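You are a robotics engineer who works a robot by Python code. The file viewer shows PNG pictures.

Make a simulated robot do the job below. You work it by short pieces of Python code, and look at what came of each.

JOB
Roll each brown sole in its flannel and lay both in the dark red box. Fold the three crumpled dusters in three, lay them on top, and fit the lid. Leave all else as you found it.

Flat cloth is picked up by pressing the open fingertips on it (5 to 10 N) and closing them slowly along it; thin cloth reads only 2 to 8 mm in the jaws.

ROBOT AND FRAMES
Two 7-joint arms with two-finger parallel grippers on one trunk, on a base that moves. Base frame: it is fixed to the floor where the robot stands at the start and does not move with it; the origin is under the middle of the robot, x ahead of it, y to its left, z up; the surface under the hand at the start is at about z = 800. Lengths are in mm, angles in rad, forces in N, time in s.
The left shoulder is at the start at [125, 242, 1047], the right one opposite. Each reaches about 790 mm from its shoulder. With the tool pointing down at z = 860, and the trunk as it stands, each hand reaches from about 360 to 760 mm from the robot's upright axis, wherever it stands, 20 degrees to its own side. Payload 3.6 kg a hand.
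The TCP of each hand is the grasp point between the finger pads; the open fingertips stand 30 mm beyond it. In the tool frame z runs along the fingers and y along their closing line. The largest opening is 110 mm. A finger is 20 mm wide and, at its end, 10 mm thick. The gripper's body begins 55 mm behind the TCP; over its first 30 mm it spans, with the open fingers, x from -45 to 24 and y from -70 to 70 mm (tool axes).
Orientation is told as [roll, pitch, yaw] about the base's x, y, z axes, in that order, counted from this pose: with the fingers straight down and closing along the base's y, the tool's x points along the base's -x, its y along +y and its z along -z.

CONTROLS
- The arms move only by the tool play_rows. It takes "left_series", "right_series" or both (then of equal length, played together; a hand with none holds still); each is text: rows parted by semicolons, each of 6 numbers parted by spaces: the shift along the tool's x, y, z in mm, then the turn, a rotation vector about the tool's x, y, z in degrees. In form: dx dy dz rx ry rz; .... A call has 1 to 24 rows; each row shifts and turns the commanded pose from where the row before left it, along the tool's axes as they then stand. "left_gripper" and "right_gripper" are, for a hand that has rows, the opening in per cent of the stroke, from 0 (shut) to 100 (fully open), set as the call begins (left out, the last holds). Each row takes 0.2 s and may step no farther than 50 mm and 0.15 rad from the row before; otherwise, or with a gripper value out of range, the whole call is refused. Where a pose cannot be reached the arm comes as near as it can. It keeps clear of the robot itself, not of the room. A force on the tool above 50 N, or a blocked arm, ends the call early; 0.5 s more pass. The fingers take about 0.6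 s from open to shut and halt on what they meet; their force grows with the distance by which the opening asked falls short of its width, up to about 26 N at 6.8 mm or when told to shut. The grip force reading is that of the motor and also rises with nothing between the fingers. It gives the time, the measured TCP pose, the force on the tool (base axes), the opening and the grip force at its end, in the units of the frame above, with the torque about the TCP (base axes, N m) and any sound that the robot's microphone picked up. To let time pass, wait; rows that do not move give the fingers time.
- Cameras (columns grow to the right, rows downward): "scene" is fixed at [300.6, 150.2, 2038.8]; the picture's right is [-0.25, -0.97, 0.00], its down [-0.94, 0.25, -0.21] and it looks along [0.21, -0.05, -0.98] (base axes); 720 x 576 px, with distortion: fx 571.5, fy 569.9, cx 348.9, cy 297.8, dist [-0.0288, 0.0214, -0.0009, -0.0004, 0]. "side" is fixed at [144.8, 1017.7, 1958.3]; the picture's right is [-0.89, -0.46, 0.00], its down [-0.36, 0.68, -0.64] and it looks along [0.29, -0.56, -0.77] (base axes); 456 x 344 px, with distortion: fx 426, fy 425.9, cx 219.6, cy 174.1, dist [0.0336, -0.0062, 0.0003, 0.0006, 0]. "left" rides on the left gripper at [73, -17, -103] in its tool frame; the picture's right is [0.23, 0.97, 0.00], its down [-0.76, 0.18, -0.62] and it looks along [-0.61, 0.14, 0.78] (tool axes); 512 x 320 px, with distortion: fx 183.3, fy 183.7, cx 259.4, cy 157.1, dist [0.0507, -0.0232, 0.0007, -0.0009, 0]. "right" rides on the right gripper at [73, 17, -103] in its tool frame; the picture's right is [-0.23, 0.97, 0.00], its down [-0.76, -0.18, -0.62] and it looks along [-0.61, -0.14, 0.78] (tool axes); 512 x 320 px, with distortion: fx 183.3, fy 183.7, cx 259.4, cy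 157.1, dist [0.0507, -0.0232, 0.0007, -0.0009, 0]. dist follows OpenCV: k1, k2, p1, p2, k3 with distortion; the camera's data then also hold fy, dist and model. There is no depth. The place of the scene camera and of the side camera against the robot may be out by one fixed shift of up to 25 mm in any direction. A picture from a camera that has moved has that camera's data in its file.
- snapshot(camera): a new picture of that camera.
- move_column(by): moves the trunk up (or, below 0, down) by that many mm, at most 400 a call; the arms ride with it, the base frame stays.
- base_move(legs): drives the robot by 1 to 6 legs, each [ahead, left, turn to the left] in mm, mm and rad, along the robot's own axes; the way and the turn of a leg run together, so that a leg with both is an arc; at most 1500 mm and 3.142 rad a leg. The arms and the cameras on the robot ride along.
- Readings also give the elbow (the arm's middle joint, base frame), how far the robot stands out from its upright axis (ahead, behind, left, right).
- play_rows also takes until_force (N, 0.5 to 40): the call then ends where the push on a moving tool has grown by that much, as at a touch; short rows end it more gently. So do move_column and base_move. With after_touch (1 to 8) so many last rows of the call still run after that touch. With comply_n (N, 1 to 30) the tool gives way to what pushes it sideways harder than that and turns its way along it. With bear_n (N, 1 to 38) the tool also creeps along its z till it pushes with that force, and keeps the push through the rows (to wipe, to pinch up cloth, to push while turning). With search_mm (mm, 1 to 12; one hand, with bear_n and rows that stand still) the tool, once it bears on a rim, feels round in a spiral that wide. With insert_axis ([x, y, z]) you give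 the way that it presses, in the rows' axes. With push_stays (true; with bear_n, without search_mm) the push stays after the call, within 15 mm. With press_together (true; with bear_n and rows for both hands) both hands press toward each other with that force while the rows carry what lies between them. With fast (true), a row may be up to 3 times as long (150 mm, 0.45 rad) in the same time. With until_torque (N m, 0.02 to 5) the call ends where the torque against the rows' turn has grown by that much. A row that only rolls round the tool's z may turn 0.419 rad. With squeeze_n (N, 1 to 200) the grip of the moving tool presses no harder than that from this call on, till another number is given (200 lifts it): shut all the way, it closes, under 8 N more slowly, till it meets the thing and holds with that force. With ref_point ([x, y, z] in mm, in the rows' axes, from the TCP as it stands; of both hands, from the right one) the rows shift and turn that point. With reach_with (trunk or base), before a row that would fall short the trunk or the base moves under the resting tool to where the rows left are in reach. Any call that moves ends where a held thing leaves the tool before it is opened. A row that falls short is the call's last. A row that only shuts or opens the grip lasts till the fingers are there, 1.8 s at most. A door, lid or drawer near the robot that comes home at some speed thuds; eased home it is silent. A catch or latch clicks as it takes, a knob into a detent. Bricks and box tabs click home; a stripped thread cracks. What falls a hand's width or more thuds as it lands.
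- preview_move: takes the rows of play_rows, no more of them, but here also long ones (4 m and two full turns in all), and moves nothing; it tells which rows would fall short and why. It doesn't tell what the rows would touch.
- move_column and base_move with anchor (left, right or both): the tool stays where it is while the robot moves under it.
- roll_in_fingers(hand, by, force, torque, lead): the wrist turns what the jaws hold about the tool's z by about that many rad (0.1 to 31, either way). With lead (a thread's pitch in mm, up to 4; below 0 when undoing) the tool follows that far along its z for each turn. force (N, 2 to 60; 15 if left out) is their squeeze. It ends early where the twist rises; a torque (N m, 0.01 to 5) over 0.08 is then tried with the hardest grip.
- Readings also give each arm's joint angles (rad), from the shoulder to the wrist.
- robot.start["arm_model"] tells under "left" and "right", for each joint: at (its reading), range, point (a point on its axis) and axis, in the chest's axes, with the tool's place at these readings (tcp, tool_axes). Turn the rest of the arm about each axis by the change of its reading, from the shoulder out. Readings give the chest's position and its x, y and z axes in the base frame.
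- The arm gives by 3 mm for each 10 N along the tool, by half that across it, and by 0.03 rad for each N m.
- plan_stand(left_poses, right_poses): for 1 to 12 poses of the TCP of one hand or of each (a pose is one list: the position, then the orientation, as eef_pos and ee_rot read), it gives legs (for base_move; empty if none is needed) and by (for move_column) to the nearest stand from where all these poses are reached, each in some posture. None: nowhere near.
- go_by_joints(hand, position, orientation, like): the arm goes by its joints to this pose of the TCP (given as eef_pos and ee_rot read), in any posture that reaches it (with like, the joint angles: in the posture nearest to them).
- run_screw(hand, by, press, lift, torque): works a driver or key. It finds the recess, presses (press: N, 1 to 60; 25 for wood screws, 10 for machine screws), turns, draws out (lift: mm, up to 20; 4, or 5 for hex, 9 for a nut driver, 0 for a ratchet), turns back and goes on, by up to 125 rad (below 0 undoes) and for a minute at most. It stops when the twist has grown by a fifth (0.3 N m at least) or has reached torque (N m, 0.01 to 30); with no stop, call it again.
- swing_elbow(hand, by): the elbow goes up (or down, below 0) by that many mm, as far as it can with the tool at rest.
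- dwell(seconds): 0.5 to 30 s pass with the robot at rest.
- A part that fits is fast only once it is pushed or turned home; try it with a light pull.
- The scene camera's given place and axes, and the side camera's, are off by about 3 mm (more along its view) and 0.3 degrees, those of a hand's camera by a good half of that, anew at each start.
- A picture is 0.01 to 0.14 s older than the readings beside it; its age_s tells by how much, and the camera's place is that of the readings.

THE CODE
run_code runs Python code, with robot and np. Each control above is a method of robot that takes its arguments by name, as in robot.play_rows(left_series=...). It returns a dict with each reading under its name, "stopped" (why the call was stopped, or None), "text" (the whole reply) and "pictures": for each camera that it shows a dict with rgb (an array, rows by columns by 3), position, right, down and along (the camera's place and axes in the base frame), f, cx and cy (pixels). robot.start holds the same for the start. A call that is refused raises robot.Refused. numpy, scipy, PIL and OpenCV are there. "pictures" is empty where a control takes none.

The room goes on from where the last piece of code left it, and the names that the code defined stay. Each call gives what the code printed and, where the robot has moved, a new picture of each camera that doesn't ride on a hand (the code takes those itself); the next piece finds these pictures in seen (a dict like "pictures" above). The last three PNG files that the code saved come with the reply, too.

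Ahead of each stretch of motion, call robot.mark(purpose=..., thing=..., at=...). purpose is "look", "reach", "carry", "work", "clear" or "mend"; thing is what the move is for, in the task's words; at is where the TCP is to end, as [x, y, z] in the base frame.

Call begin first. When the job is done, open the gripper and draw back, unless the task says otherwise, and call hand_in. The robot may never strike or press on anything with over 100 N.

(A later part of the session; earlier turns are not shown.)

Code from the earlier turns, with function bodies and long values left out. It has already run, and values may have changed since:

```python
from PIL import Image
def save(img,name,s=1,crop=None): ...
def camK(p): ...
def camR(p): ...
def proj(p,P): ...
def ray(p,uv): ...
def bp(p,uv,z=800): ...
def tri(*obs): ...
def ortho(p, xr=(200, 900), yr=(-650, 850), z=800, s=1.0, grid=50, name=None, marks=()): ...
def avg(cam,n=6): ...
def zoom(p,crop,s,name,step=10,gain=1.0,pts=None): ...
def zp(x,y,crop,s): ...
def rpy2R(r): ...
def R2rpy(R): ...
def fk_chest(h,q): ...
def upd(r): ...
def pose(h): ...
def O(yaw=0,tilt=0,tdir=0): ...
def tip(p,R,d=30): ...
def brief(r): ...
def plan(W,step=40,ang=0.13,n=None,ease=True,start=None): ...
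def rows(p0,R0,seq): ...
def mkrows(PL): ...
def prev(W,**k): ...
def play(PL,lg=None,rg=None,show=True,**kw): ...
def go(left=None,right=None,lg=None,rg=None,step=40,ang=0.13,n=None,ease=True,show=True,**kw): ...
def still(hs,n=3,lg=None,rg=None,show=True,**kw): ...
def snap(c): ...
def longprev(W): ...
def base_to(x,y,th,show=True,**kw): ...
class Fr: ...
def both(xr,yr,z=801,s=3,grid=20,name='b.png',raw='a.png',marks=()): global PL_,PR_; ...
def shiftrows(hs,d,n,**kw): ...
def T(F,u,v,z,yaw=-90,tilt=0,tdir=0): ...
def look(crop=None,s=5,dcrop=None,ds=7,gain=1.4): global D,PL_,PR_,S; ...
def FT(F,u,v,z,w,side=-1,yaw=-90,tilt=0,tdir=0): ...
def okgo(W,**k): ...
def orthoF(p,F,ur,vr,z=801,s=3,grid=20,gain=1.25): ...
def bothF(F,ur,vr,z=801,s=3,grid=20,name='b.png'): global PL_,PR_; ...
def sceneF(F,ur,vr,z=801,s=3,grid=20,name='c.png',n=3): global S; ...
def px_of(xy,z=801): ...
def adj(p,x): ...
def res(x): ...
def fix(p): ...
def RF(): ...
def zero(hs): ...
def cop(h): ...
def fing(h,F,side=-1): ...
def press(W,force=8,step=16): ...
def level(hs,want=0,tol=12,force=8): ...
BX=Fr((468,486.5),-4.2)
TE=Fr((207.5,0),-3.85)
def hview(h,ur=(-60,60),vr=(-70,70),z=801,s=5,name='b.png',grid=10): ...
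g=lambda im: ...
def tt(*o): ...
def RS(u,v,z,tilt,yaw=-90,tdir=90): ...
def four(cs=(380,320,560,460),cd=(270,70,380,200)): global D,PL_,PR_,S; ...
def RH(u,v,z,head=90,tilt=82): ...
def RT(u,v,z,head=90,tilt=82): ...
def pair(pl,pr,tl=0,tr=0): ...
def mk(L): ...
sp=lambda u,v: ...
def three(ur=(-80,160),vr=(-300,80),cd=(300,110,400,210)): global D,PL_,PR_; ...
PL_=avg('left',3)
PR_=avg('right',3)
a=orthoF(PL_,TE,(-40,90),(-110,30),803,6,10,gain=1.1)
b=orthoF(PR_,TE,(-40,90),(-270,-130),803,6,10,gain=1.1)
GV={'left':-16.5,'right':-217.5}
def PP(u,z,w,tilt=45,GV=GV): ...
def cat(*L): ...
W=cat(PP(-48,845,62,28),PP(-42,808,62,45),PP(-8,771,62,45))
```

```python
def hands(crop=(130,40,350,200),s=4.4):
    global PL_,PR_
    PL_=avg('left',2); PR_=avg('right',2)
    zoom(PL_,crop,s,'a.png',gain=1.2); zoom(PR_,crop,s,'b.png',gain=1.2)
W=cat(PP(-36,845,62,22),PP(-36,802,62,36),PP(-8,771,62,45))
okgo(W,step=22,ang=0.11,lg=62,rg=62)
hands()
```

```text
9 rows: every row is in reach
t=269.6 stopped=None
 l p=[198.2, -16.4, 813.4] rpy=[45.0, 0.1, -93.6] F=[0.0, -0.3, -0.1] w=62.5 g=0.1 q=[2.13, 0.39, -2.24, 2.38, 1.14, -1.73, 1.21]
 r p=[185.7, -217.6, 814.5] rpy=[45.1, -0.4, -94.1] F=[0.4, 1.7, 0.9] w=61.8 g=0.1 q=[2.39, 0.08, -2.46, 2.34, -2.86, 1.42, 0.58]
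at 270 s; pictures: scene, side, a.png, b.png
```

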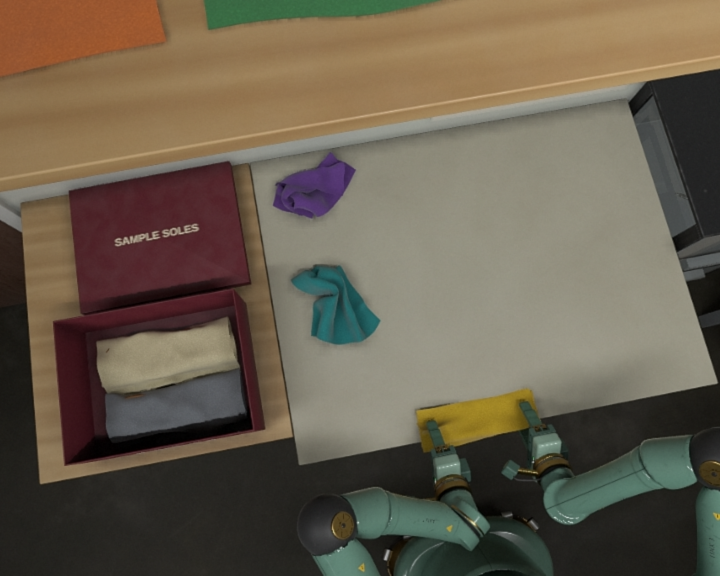

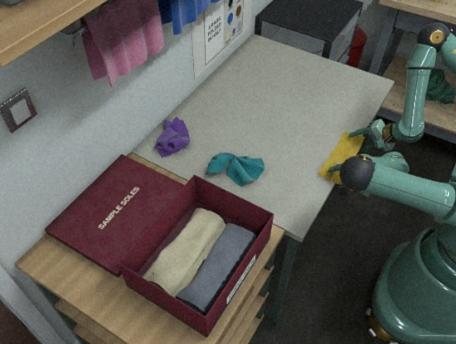

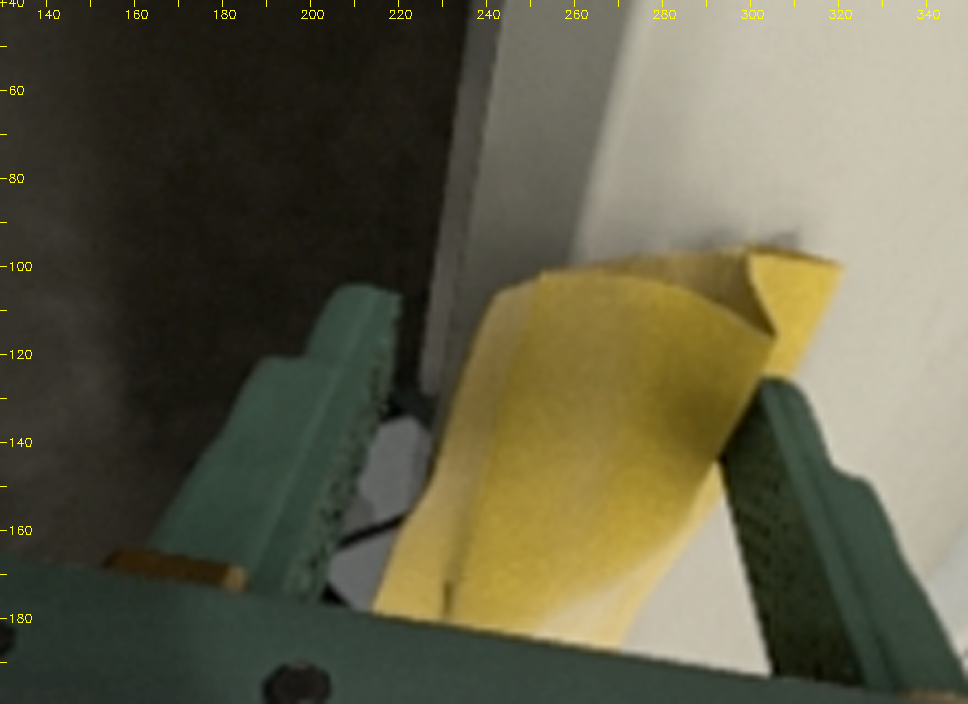

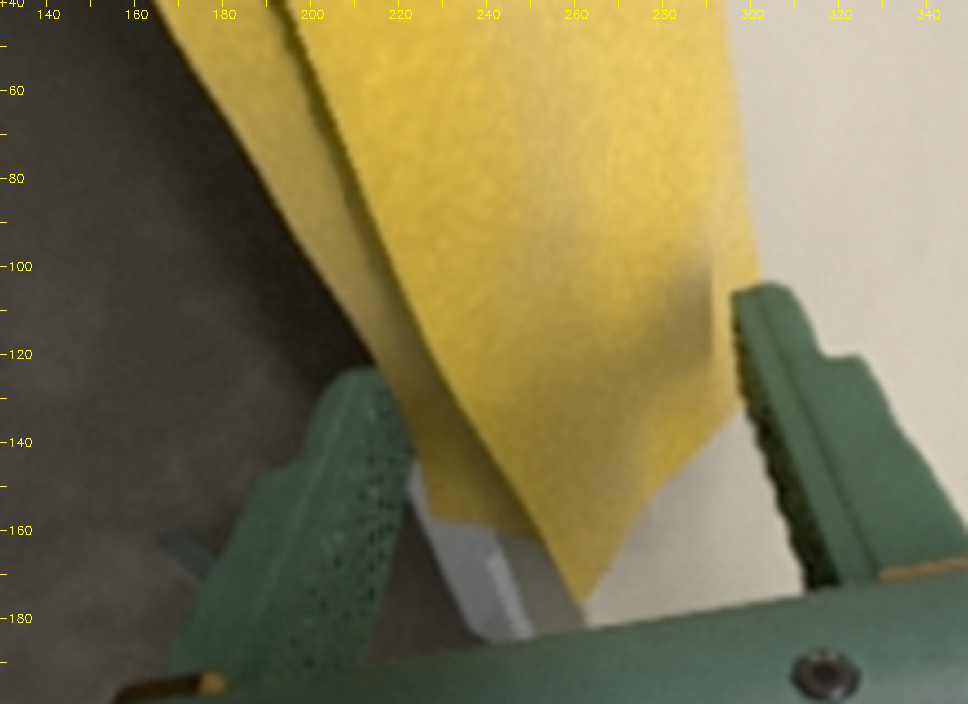

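```python
S=fix(avg('scene',3))
def onv(p,uv,v):
    d=ray(p,uv)[0]; o=p['position']; t=(v-TE.inv(o)[1])/ (d@TE.v); return TE.inv(o+t*d)
c=(130,40)
for nm,xy in (('G',(430,518)),('fold corner',(583,600)),('G-side',(530,535))):
    print(nm,[onv(PR_,zp(*xy,c,4.4),v) for v in (-238,-245)])
for xy in ((380,365),(400,400),(415,450),(300,245),(160,10)): print(xy,[onv(PR_,zp(*xy,c,4.4),v) for v in (-225,-210,-195,-170)])
for nm,xy in (('E',(497,293)),('fold2',(542,272)),('ridge',(775,335)),('flap',(748,248)),('fold1',(842,265))): print(nm,[onv(PL_,zp(*xy,c,4.4),v) for v in (7,11)])
# table edge in each hand camera
for p,pts in ((PL_,((580,240),(628,10))),(PR_,((585,615),))):
    print([TE.inv(bp(p,zp(*xy,c,4.4),800)) for xy in pts])
Image.fromarray(orthoF(S,TE,(-40,90),(-270,30),801,3.4,10,gain=1.1)).save('c.png')
```

```text
G [array([ -14.8, -238. ,  774. ]), array([ -10.8, -245. ,  764.7])]
fold corner [array([ -14.5, -238. ,  817.7]), array([ -10.4, -245. ,  811.6])]
G-side [array([  -7.7, -238. ,  797. ]), array([  -3.1, -245. ,  789.3])]
(380, 365) [array([   7.8, -225. ,  731.2]), array([  -6.4, -210. ,  762.5]), array([ -20.7, -195. ,  793.9]), array([ -44.5, -170. ,  846. ])]
(400, 400) [array([   0. , -225. ,  750.7]), array([ -12.8, -210. ,  778.4]), array([ -25.6, -195. ,  806.1]), array([ -47. , -170. ,  852.2])]
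(415, 450) [array([ -10.5, -225. ,  770.7]), array([ -21.3, -210. ,  794.7]), array([ -32.2, -195. ,  818.7]), array([ -50.3, -170. ,  858.6])]
(300, 245) [array([  48.3, -225. ,  620.9]), array([  26.5, -210. ,  672.8]), array([   4.7, -195. ,  724.6]), array([ -31.6, -170. ,  811. ])]
(160, 10) [array([  989.4,  -225. , -1827.3]), array([  792.4,  -210. , -1319.9]), array([ 595.5, -195. , -812.4]), array([ 267.3, -170. ,   33.4])]
E [array([-14.5,   7. , 794.9]), array([-21.1,  11. , 801.4])]
fold2 [array([ -1.8,   7. , 791.2]), array([ -9.4,  11. , 798. ])]
ridge [array([ 22.2,   7. , 821.3]), array([ 12.6,  11. , 825.7])]
flap [array([ 52.5,   7. , 794.9]), array([ 40.4,  11. , 801.4])]
fold1 [array([ 69.7,   7. , 807.6]), array([ 56.1,  11. , 813. ])]
[array([ -5.2,  16.1, 800. ]), array([ -6.4,  44.3, 800. ])]
[array([  -3.3, -262.2,  800. ])]
at 270 s; pictures: c.png
```

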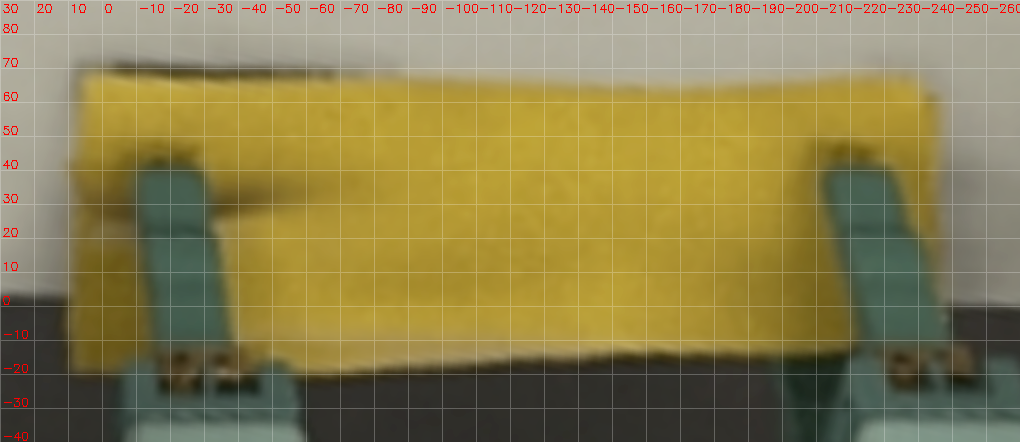

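```python
def P2(l,r,w=62,tilt=45): return {'left':FT(TE,l[0],GV['left'],l[1],w,tilt=tilt),'right':FT(TE,r[0],GV['right'],r[1],w,tilt=tilt)}
W=cat(P2((-9,780),(-14,778)),P2((-10,790),(-20,789)),P2((-10,802),(-22,802)))
okgo(W,step=8)
hands()
```

```text
6 rows: every row is in reach
t=271.1 stopped=None
 l p=[197.3, -15.0, 846.3] rpy=[45.0, 0.1, -94.1] F=[0.5, -0.4, -0.3] w=62.5 g=0.0 q=[2.22, 0.42, -2.19, 2.42, 1.22, -1.71, 1.15]
 r p=[171.3, -214.9, 845.0] rpy=[45.1, 0.1, -93.6] F=[0.6, 2.0, 1.0] w=61.8 g=0.1 q=[2.47, 0.12, -2.39, 2.42, -2.79, 1.43, 0.55]
at 271 s; pictures: scene, side, a.png, b.png
```

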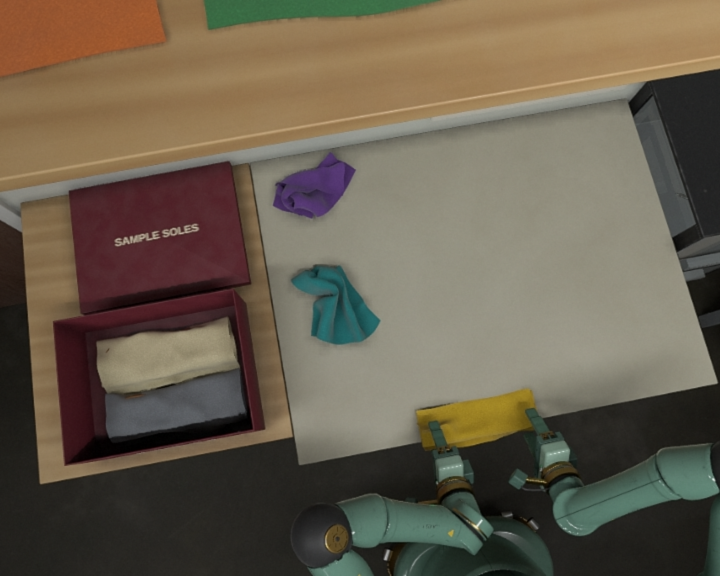

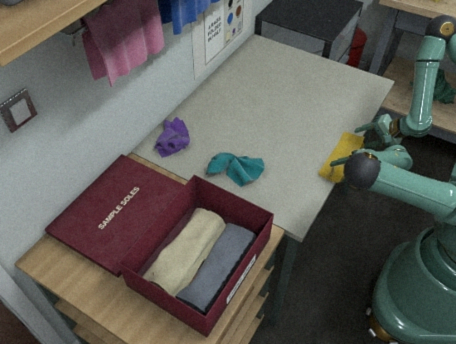

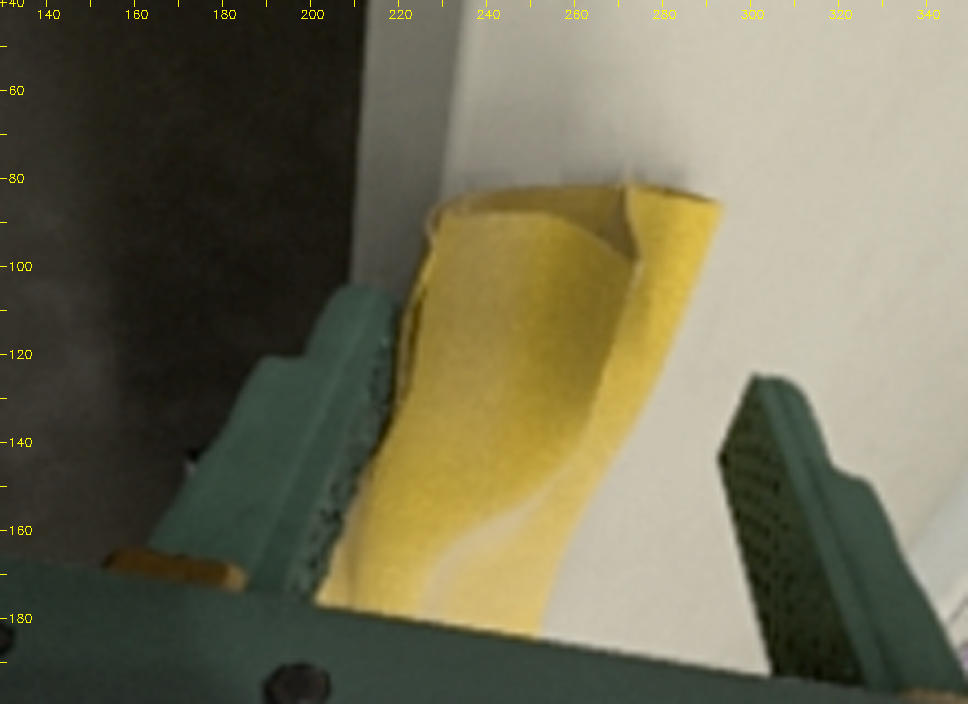

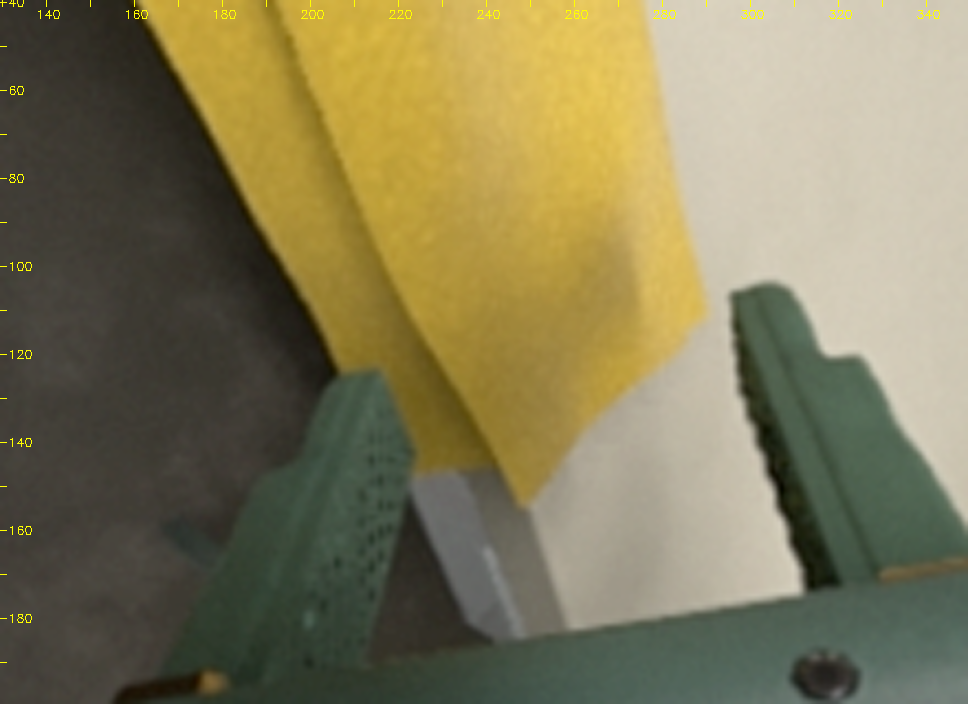

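```python
def plane_uz(p,uv):
    # line in the (u,z) profile plane on which an edge parallel to v must lie
    d=ray(p,uv)[0]; o=TE.inv(p['position']); du=d@TE.u; 
    return o[0],o[2],du,d[2]
def prof(p,uv,zs):
    ou,oz,du,dz=plane_uz(p,uv); return [(round(ou+(z-oz)*du/dz,1),z) for z in zs]
print('cam',TE.inv(PR_['position']),fing('right',TE),fing('left',TE))
for xy in ((150,30),(250,200),(335,372)): print('lip',prof(PR_,zp(*xy,c,4.4),(775,780,785,790,795)))
for xy in ((280,15),(380,260),(470,415),(527,505)): print('fold',prof(PR_,zp(*xy,c,4.4),(800,805,810,815)))
print('edge',prof(PR_,zp(548,560,c,4.4),(800,)), prof(PL_,zp(452,100,c,4.4),(800,)))
print('face bottom',prof(PR_,zp(490,545,c,4.4),(770,775,780)),prof(PL_,zp(358,150,c,4.4),(770,775,780)))
D=fix(avg('side',4)); zoom(D,(310,110,390,195),11,'c.png',gain=1.3)
S=fix(avg('scene',3)); Image.fromarray(orthoF(S,TE,(-40,90),(-270,30),801,3.4,10,gain=1.1)).save('b.png')
zoom(PL_,(190,60,310,190),8,'a.png',gain=1.0)
```

```text
cam [ -84.  -144.   930.5] [ -22.3 -216.8  801.9] [-10.1 -15.6 803. ]
lip [(np.float64(-26.6), 775), (np.float64(-28.5), 780), (np.float64(-30.3), 785), (np.float64(-32.2), 790), (np.float64(-34.0), 795)]
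lip [(np.float64(-23.7), 775), (np.float64(-25.7), 780), (np.float64(-27.6), 785), (np.float64(-29.5), 790), (np.float64(-31.5), 795)]
lip [(np.float64(-23.0), 775), (np.float64(-24.9), 780), (np.float64(-26.9), 785), (np.float64(-28.9), 790), (np.float64(-30.8), 795)]
fold [(np.float64(-17.1), 800), (np.float64(-19.7), 805), (np.float64(-22.2), 810), (np.float64(-24.8), 815)]
fold [(np.float64(-16.5), 800), (np.float64(-19.1), 805), (np.float64(-21.6), 810), (np.float64(-24.2), 815)]
fold [(np.float64(-10.1), 800), (np.float64(-12.9), 805), (np.float64(-15.7), 810), (np.float64(-18.6), 815)]
fold [(np.float64(-3.9), 800), (np.float64(-7.0), 805), (np.float64(-10.0), 810), (np.float64(-13.1), 815)]
edge [(np.float64(-3.2), 800)] [(np.float64(-4.5), 800)]
face bottom [(np.float64(-1.1), 770), (np.float64(-3.7), 775), (np.float64(-6.3), 780)] [(np.float64(-0.2), 770), (np.float64(-3.7), 775), (np.float64(-7.1), 780)]
at 271 s; pictures: c.png, b.png, a.png
```

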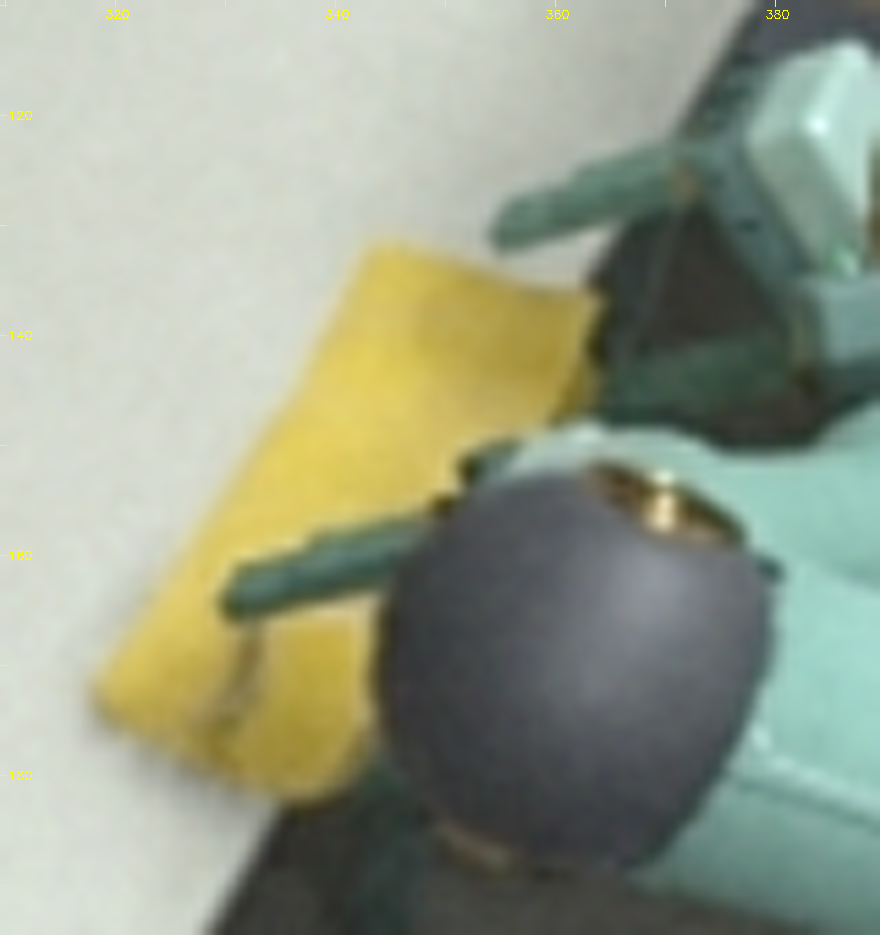

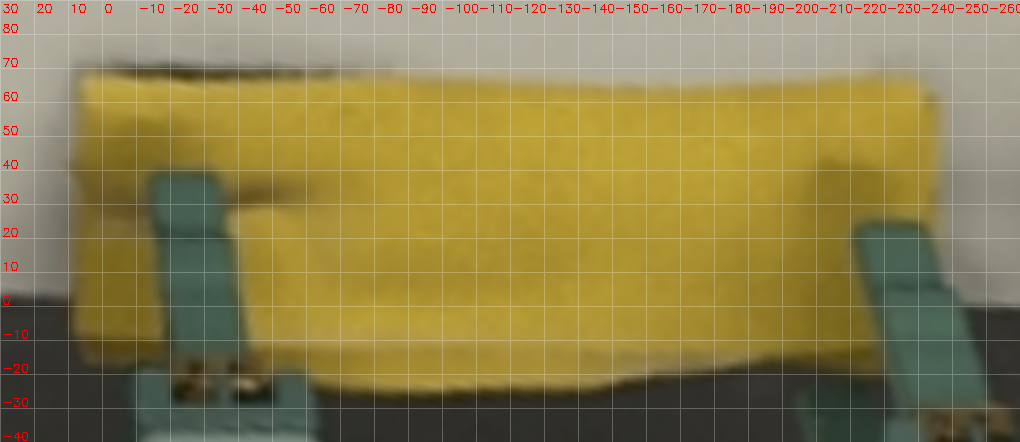

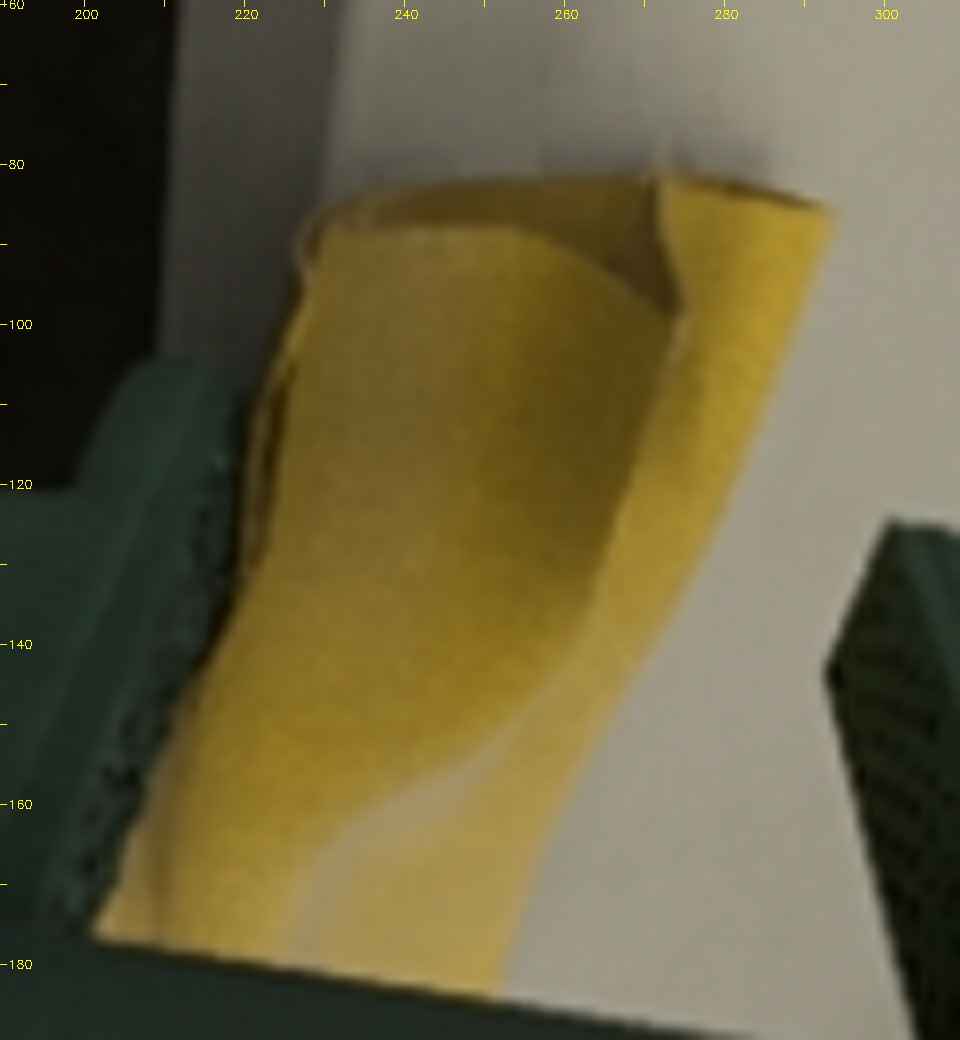

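```python
def P3(l,r,wl=62,wr=76,tilt=45): return {'left':FT(TE,l[0],GV['left'],l[1],wl,tilt=tilt),'right':FT(TE,r[0],GV['right'],r[1],wr,tilt=tilt)}
W=cat(P3((-10,804),(-36,788),wr=70),P3((-9,806),(-32,772)),P3((-8,809),(-13,759)),P3((-6,811),(-11,767)),P3((-2,813),(-16,785)),P3((4,814),(-13,800)))
robot.mark(purpose='mend',thing='folded yellow duster, drooping lip',at=[float(v) for v in W['right'][-1][0]])
okgo(W,step=11,lg=62,rg=76)
hands()
```

```text
10 rows: every row is in reach
t=273.5 stopped=None
 l p=[210.8, -16.7, 857.5] rpy=[44.9, -0.2, -93.8] F=[0.2, -0.3, 0.1] w=62.5 g=0.1 q=[2.24, 0.45, -2.16, 2.39, 1.24, -1.66, 1.08]
 r p=[185.9, -216.8, 848.8] rpy=[44.9, 0.1, -94.1] F=[0.2, 2.1, 0.9] w=75.8 g=0.0 q=[2.53, 0.1, -2.43, 2.38, -2.73, 1.32, 0.59]
at 274 s; pictures: scene, side, a.png, b.png
```

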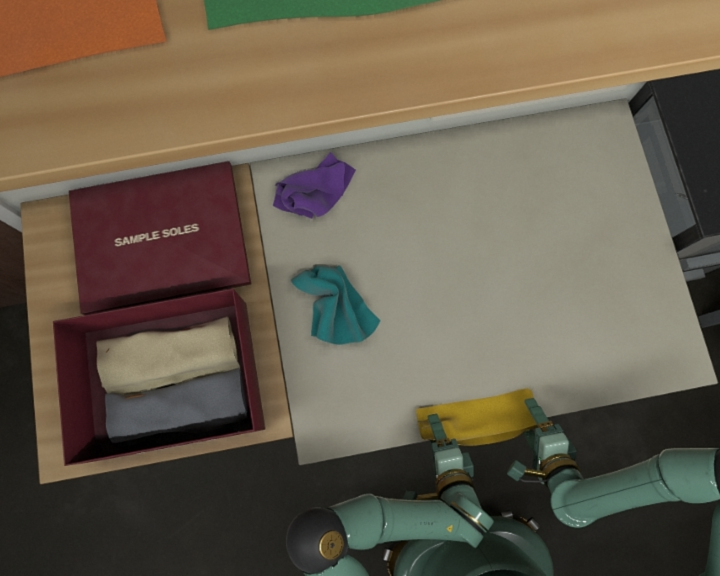

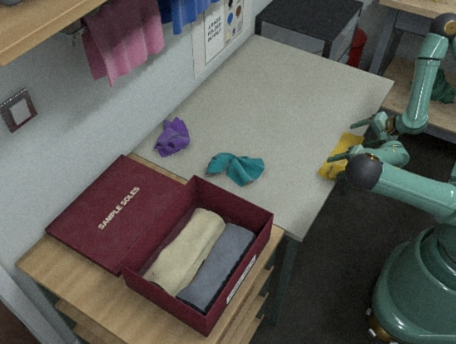

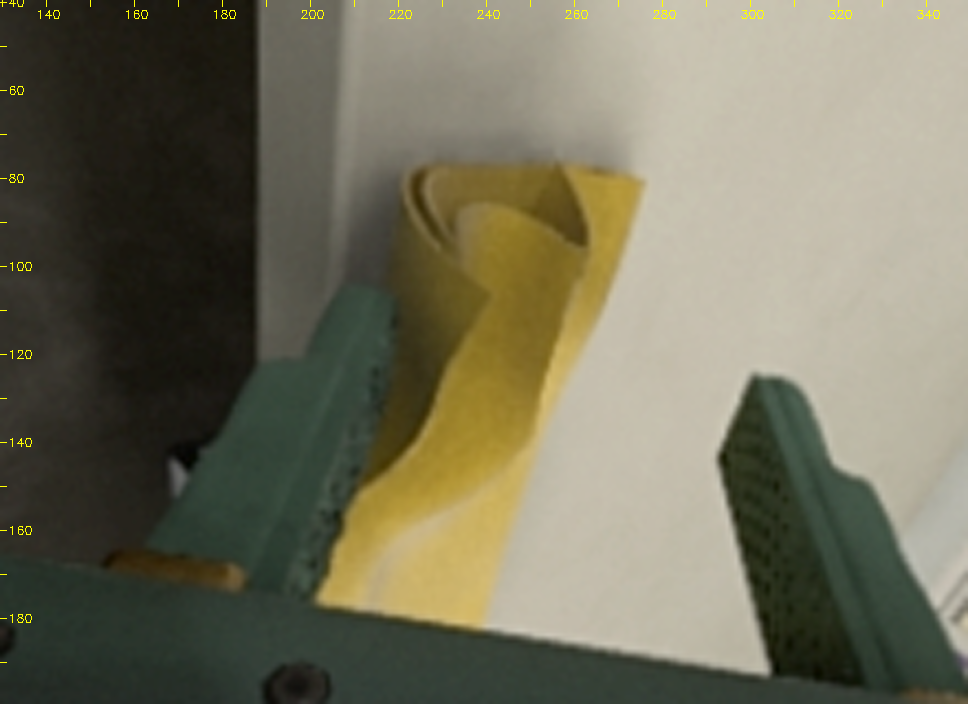

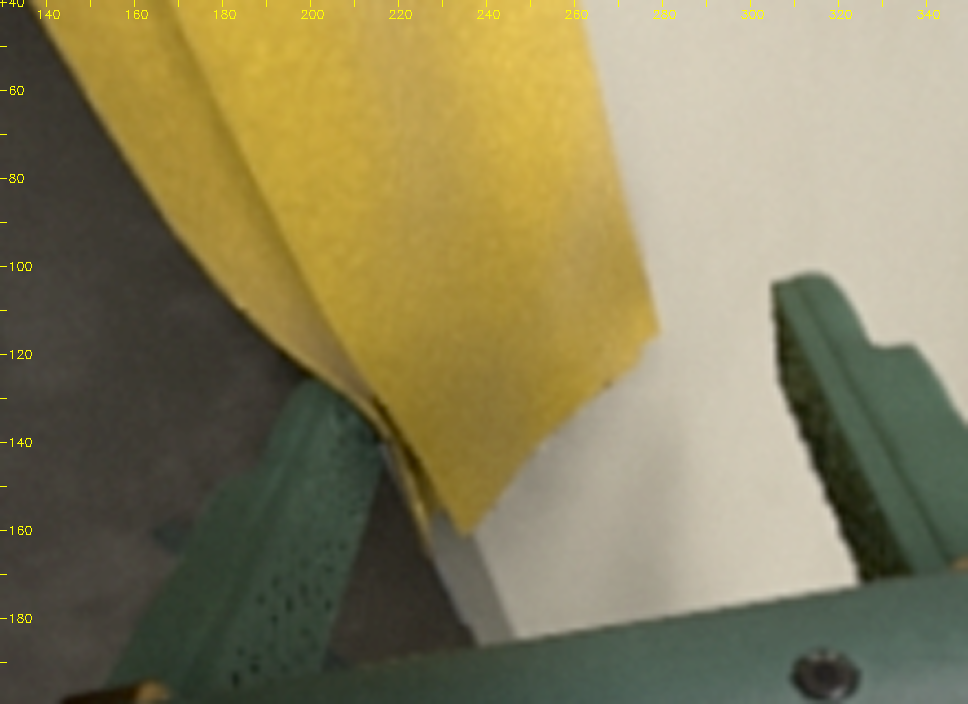

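```python
S=fix(avg('scene',3)); Image.fromarray(orthoF(S,TE,(-40,90),(-270,30),815,3.4,10,gain=1.1)).save('b.png')
zoom(PL_,(190,60,310,190),8,'a.png',gain=1.25)
for nm,xy in (('E',(490,292)),('lip mid',(425,235)),('lip base',(405,180)),('fold2',(455,250)),('top bend',(468,205)),('ridge',(586,246)),('flap',(558,165)),('fold1',(645,180))): print(nm,[onv(PL_,zp(*xy,c,4.4),v) for v in (5,9)])
print(fing('left',TE),fing('right',TE))
for nm,xy in (('G',(432,555)),('fold corner',(468,538))): print(nm,[onv(PR_,zp(*xy,c,4.4),v) for v in (-240,-245)])
zoom(PR_,(180,90,290,190),8,'c.png',gain=1.1)
```

```text
E [array([  1.5,   5. , 834.1]), array([ -4.8,   9. , 840.5])]
lip mid [array([  4.5,   5. , 814. ]), array([ -2.1,   9. , 822. ])]
lip base [array([ 16.4,   5. , 792. ]), array([  8.9,   9. , 801.7])]
fold2 [array([  5.9,   5. , 820.1]), array([-8.000e-01,  9.000e+00,  8.276e+02])]
top bend [array([ 21.6,   5. , 804.3]), array([ 13.7,   9. , 813. ])]
ridge [array([ 32.8,   5. , 824.7]), array([ 24. ,   9. , 831.8])]
flap [array([ 61. ,   5. , 788.2]), array([ 50.1,   9. , 798.2])]
fold1 [array([ 79.6,   5. , 799.1]), array([ 67.2,   9. , 808.2])]
[  3.5 -16.6 814.2] [ -12.7 -217.6  800.8]
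G [array([ -20.2, -240. ,  814.4]), array([ -17.6, -245. ,  808.1])]
fold corner [array([ -12.9, -240. ,  817.1]), array([ -10., -245.,  811.])]
at 274 s; pictures: b.png, a.png, c.png
```

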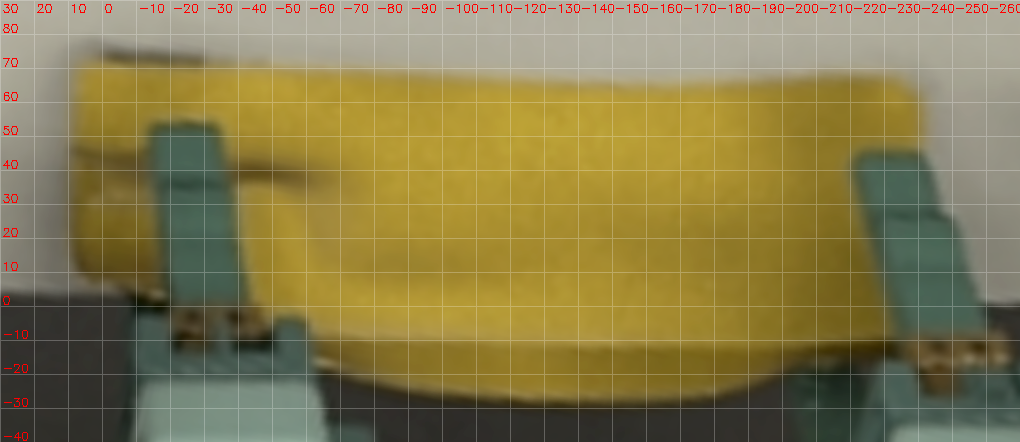

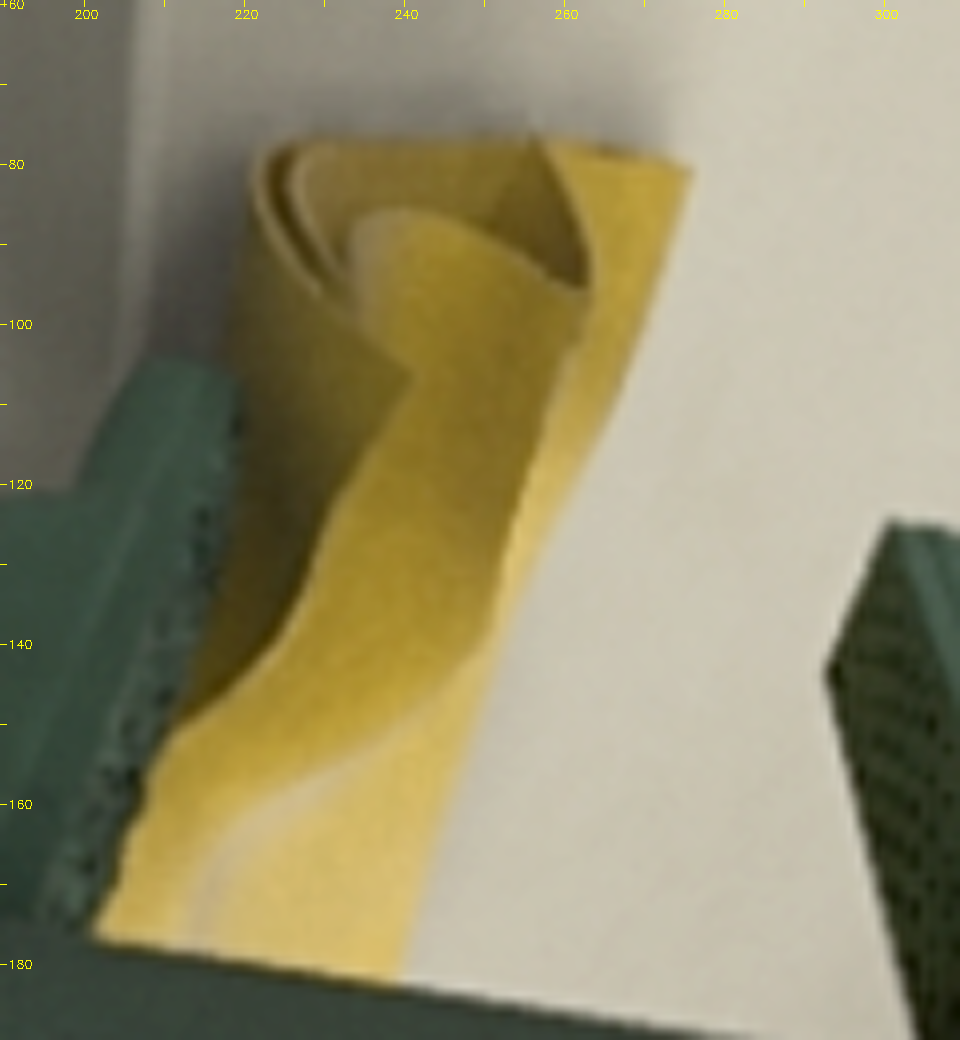

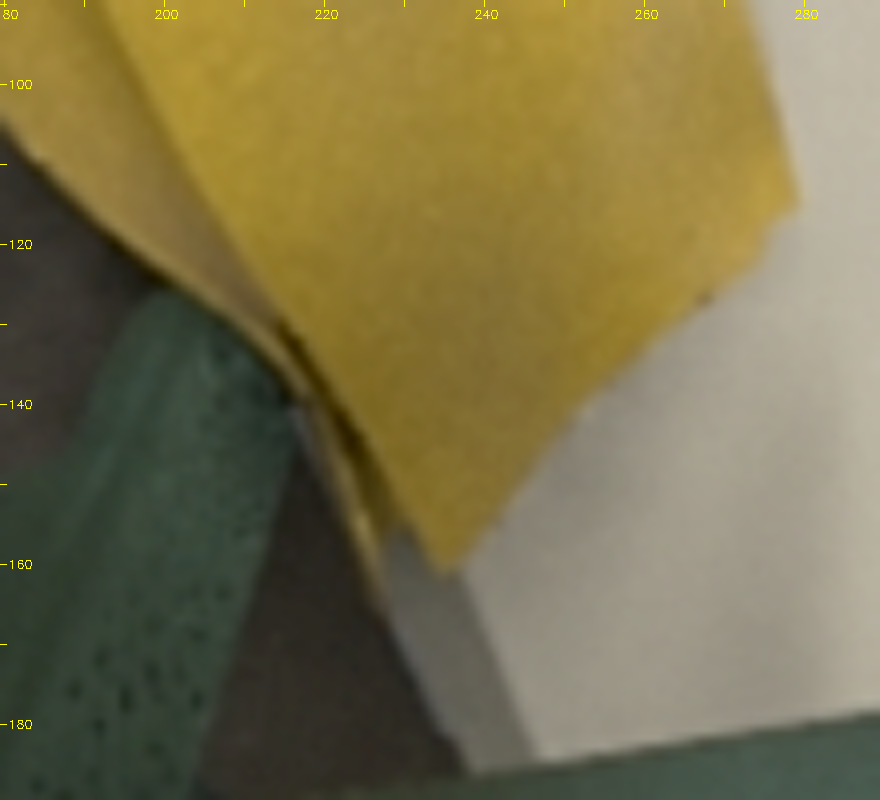

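```python
robot.mark(purpose='reach',thing='grip folded yellow duster',at=[float(v) for v in TE(-18,-16,833)])
go(left=[FT(TE,-8,GV['left'],801,62,tilt=45)],n=2,show=False)
fin={'left':T(TE,3,GV['left'],812,tilt=45),'right':T(TE,0,GV['right'],809,tilt=45)}
play({h:[fin[h]]*4 for h in fin},lg=0,rg=0)
hands()
```

```text
t=275.7 stopped=None
 l p=[188.7, -15.7, 833.1] rpy=[45.2, 0.2, -93.8] F=[0.5, -0.5, 0.3] w=2.5 g=26.0 q=[2.18, 0.39, -2.21, 2.43, 1.21, -1.76, 1.23]
 r p=[171.4, -216.0, 830.1] rpy=[44.8, 0.1, -93.6] F=[0.4, 2.3, 1.6] w=2.2 g=26.2 q=[2.48, 0.04, -2.46, 2.41, -2.81, 1.38, 0.66]
at 276 s; pictures: scene, side, a.png, b.png
```

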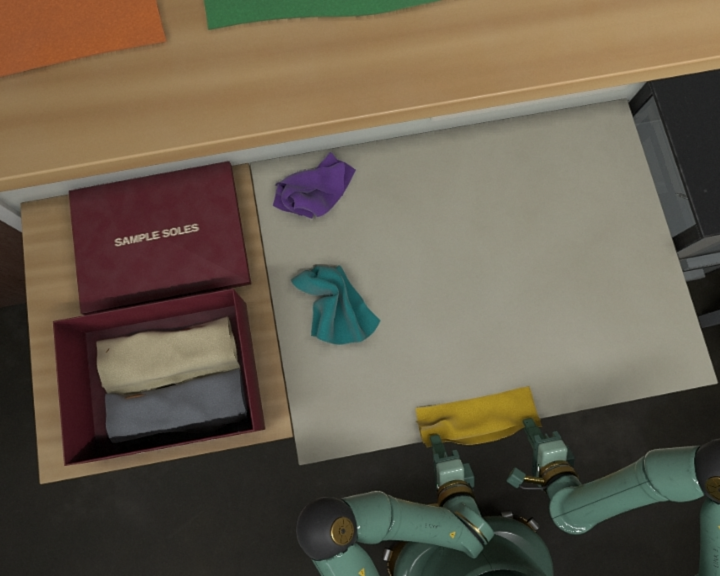

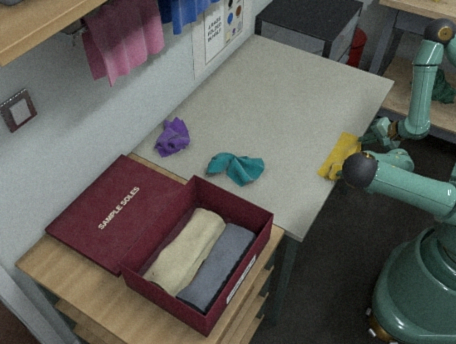

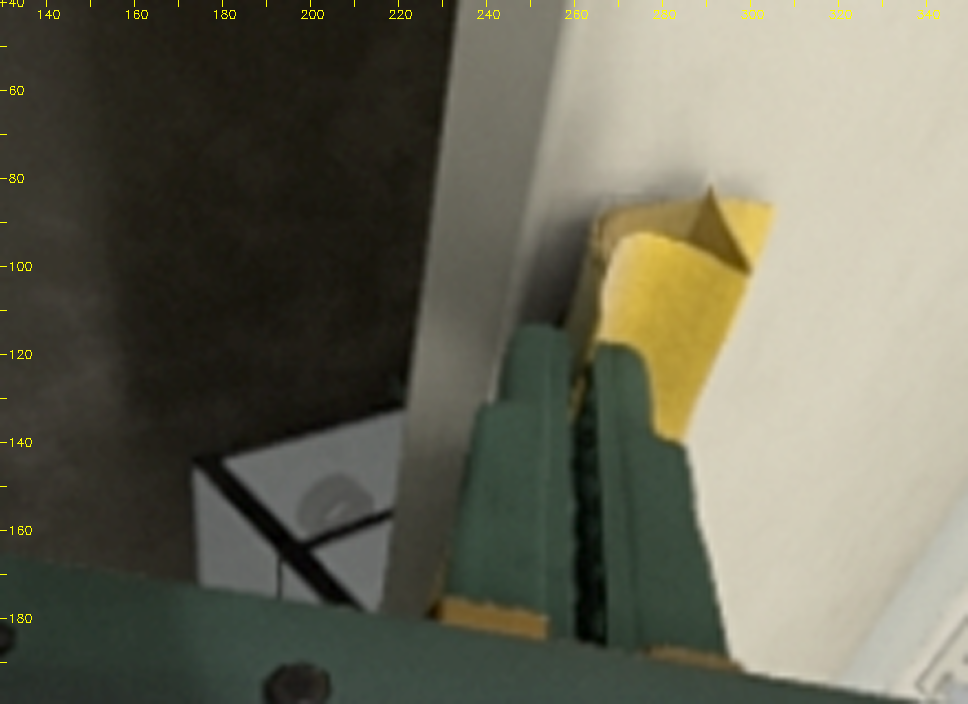

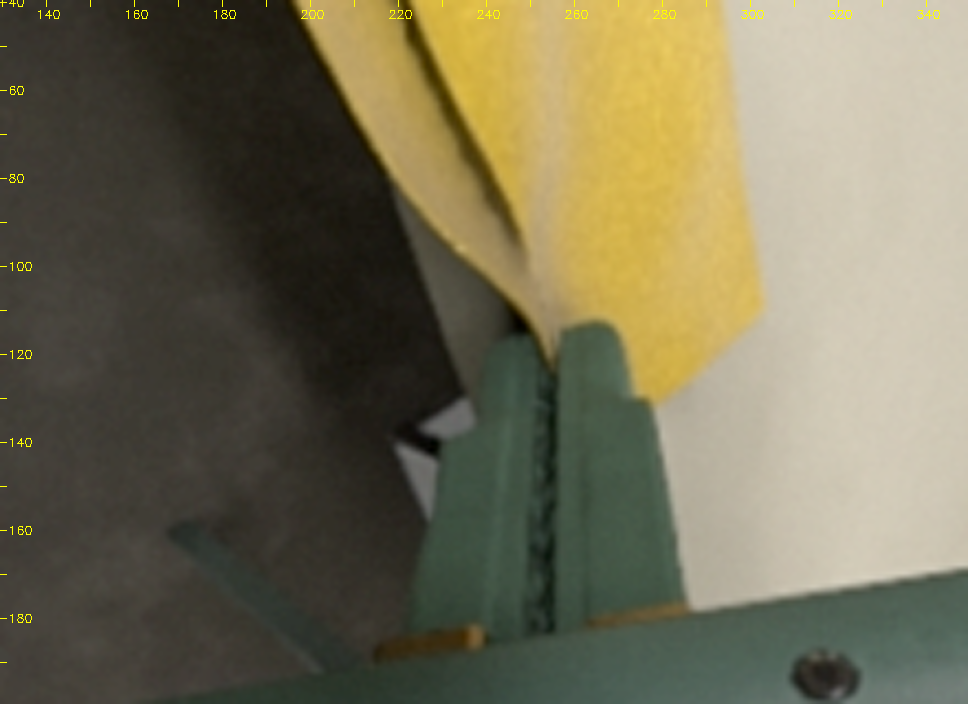

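```python
def both(u,z,tilt=0,F=TE,GV=GV,dv=0): return {h:T(F,u,GV[h]+dv,z,tilt=abs(tilt),tdir=0 if tilt>=0 else 180) for h in GV}
robot.mark(purpose='carry',thing='folded yellow duster to the box',at=[float(v) for v in BX(55,100,885)])
okgo(cat(both(10,832,40),both(28,862,28)),step=16,ang=0.1)
hands((130,20,350,180))
```

```text
6 rows: every row is in reach
t=277.3 stopped=None
 l p=[219.9, -17.6, 888.4] rpy=[28.0, -0.1, -94.0] F=[0.3, -0.1, -0.2] w=2.2 g=25.9 q=[2.33, 0.53, -2.03, 2.23, 1.66, -1.44, 0.61]
 r p=[207.0, -217.6, 888.2] rpy=[28.0, 0.0, -93.9] F=[0.3, 1.6, 0.8] w=2.0 g=26.1 q=[2.52, 0.35, -2.22, 2.19, -2.13, 1.17, -0.04]
at 278 s; pictures: scene, side, a.png, b.png
```

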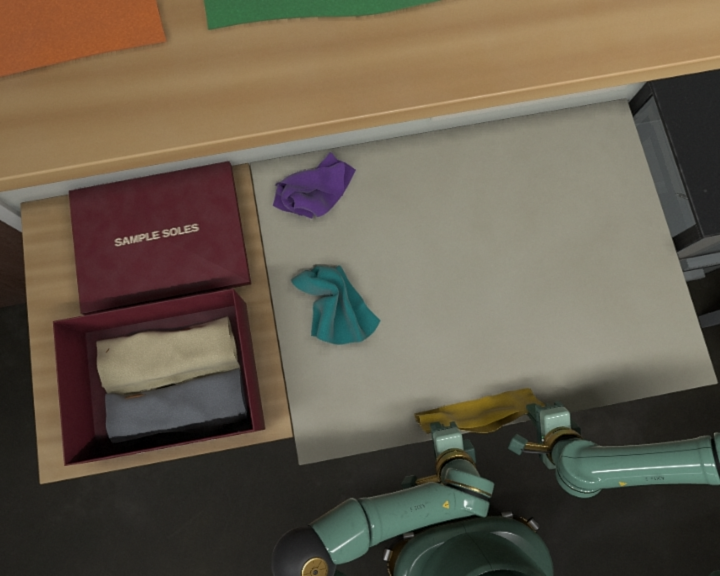

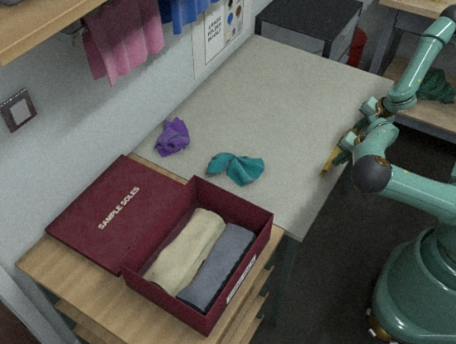

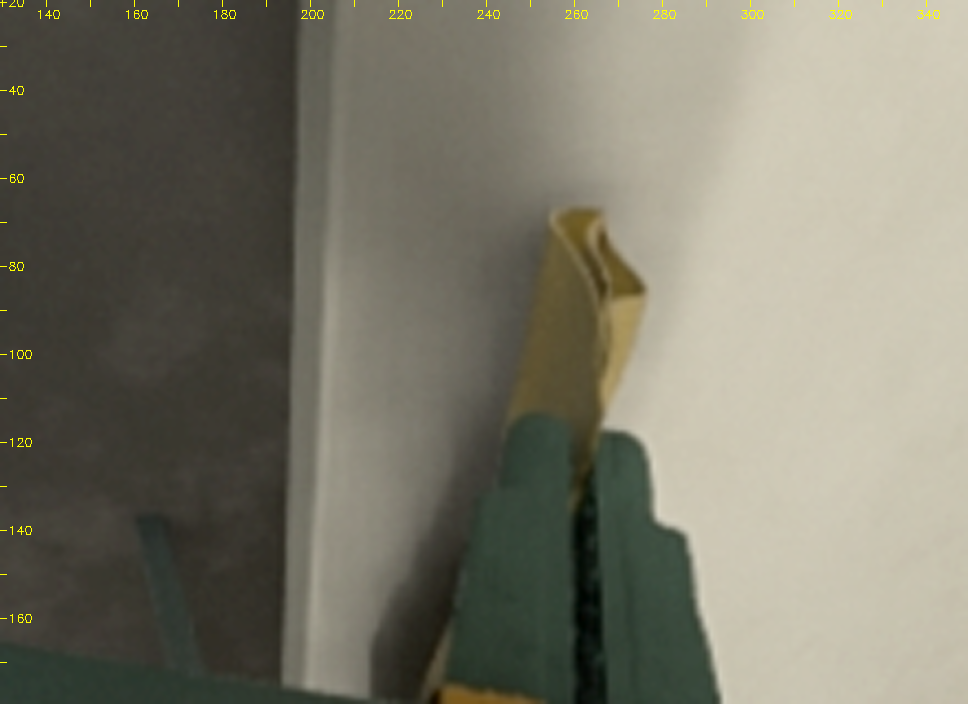

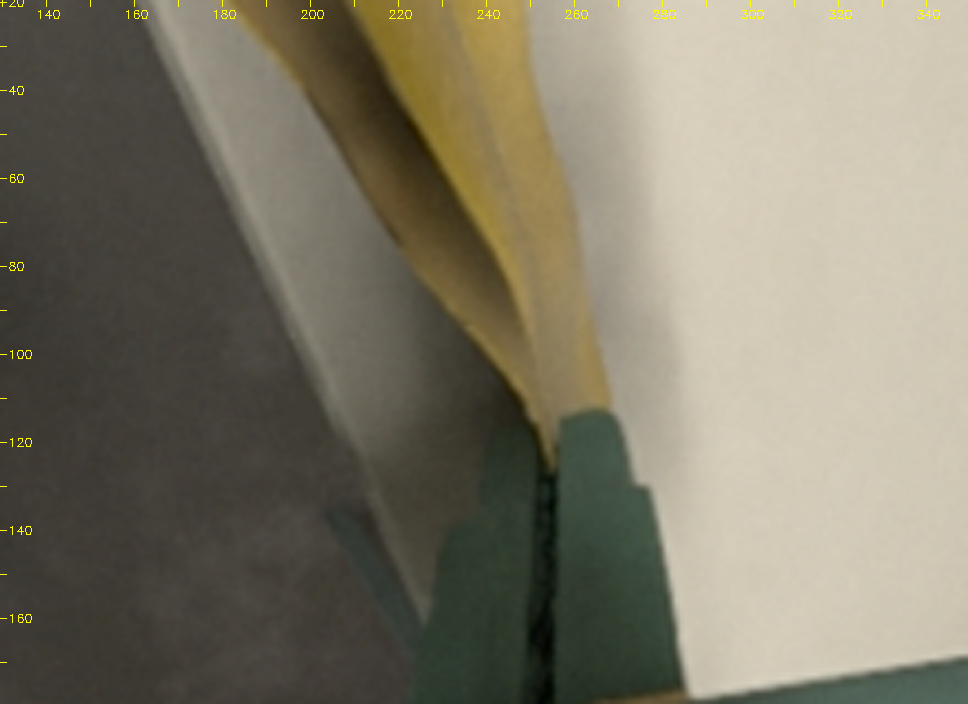

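```python
S=fix(avg('scene',3)); Image.fromarray(orthoF(S,BX,(-170,170),(-220,220),836,2.4,20,gain=1.3)).save('b.png')
D=fix(avg('side',3)); Image.fromarray(orthoF(D,BX,(-170,170),(-220,220),836,2.4,20,gain=1.3)).save('c.png')
F=RF(); G2={'left':163,'right':-42}
for tl in (0,10):
    longprev(cat(both(545,1035,tl,F,{'left':111,'right':-94}),both(640,1020,tl,F,G2),both(665,930,tl,F,G2),both(580,855,tl,F,G2)))
```

```text
every row is in reach
every row is in reach
at 278 s; pictures: scene, side, b.png, c.png
```

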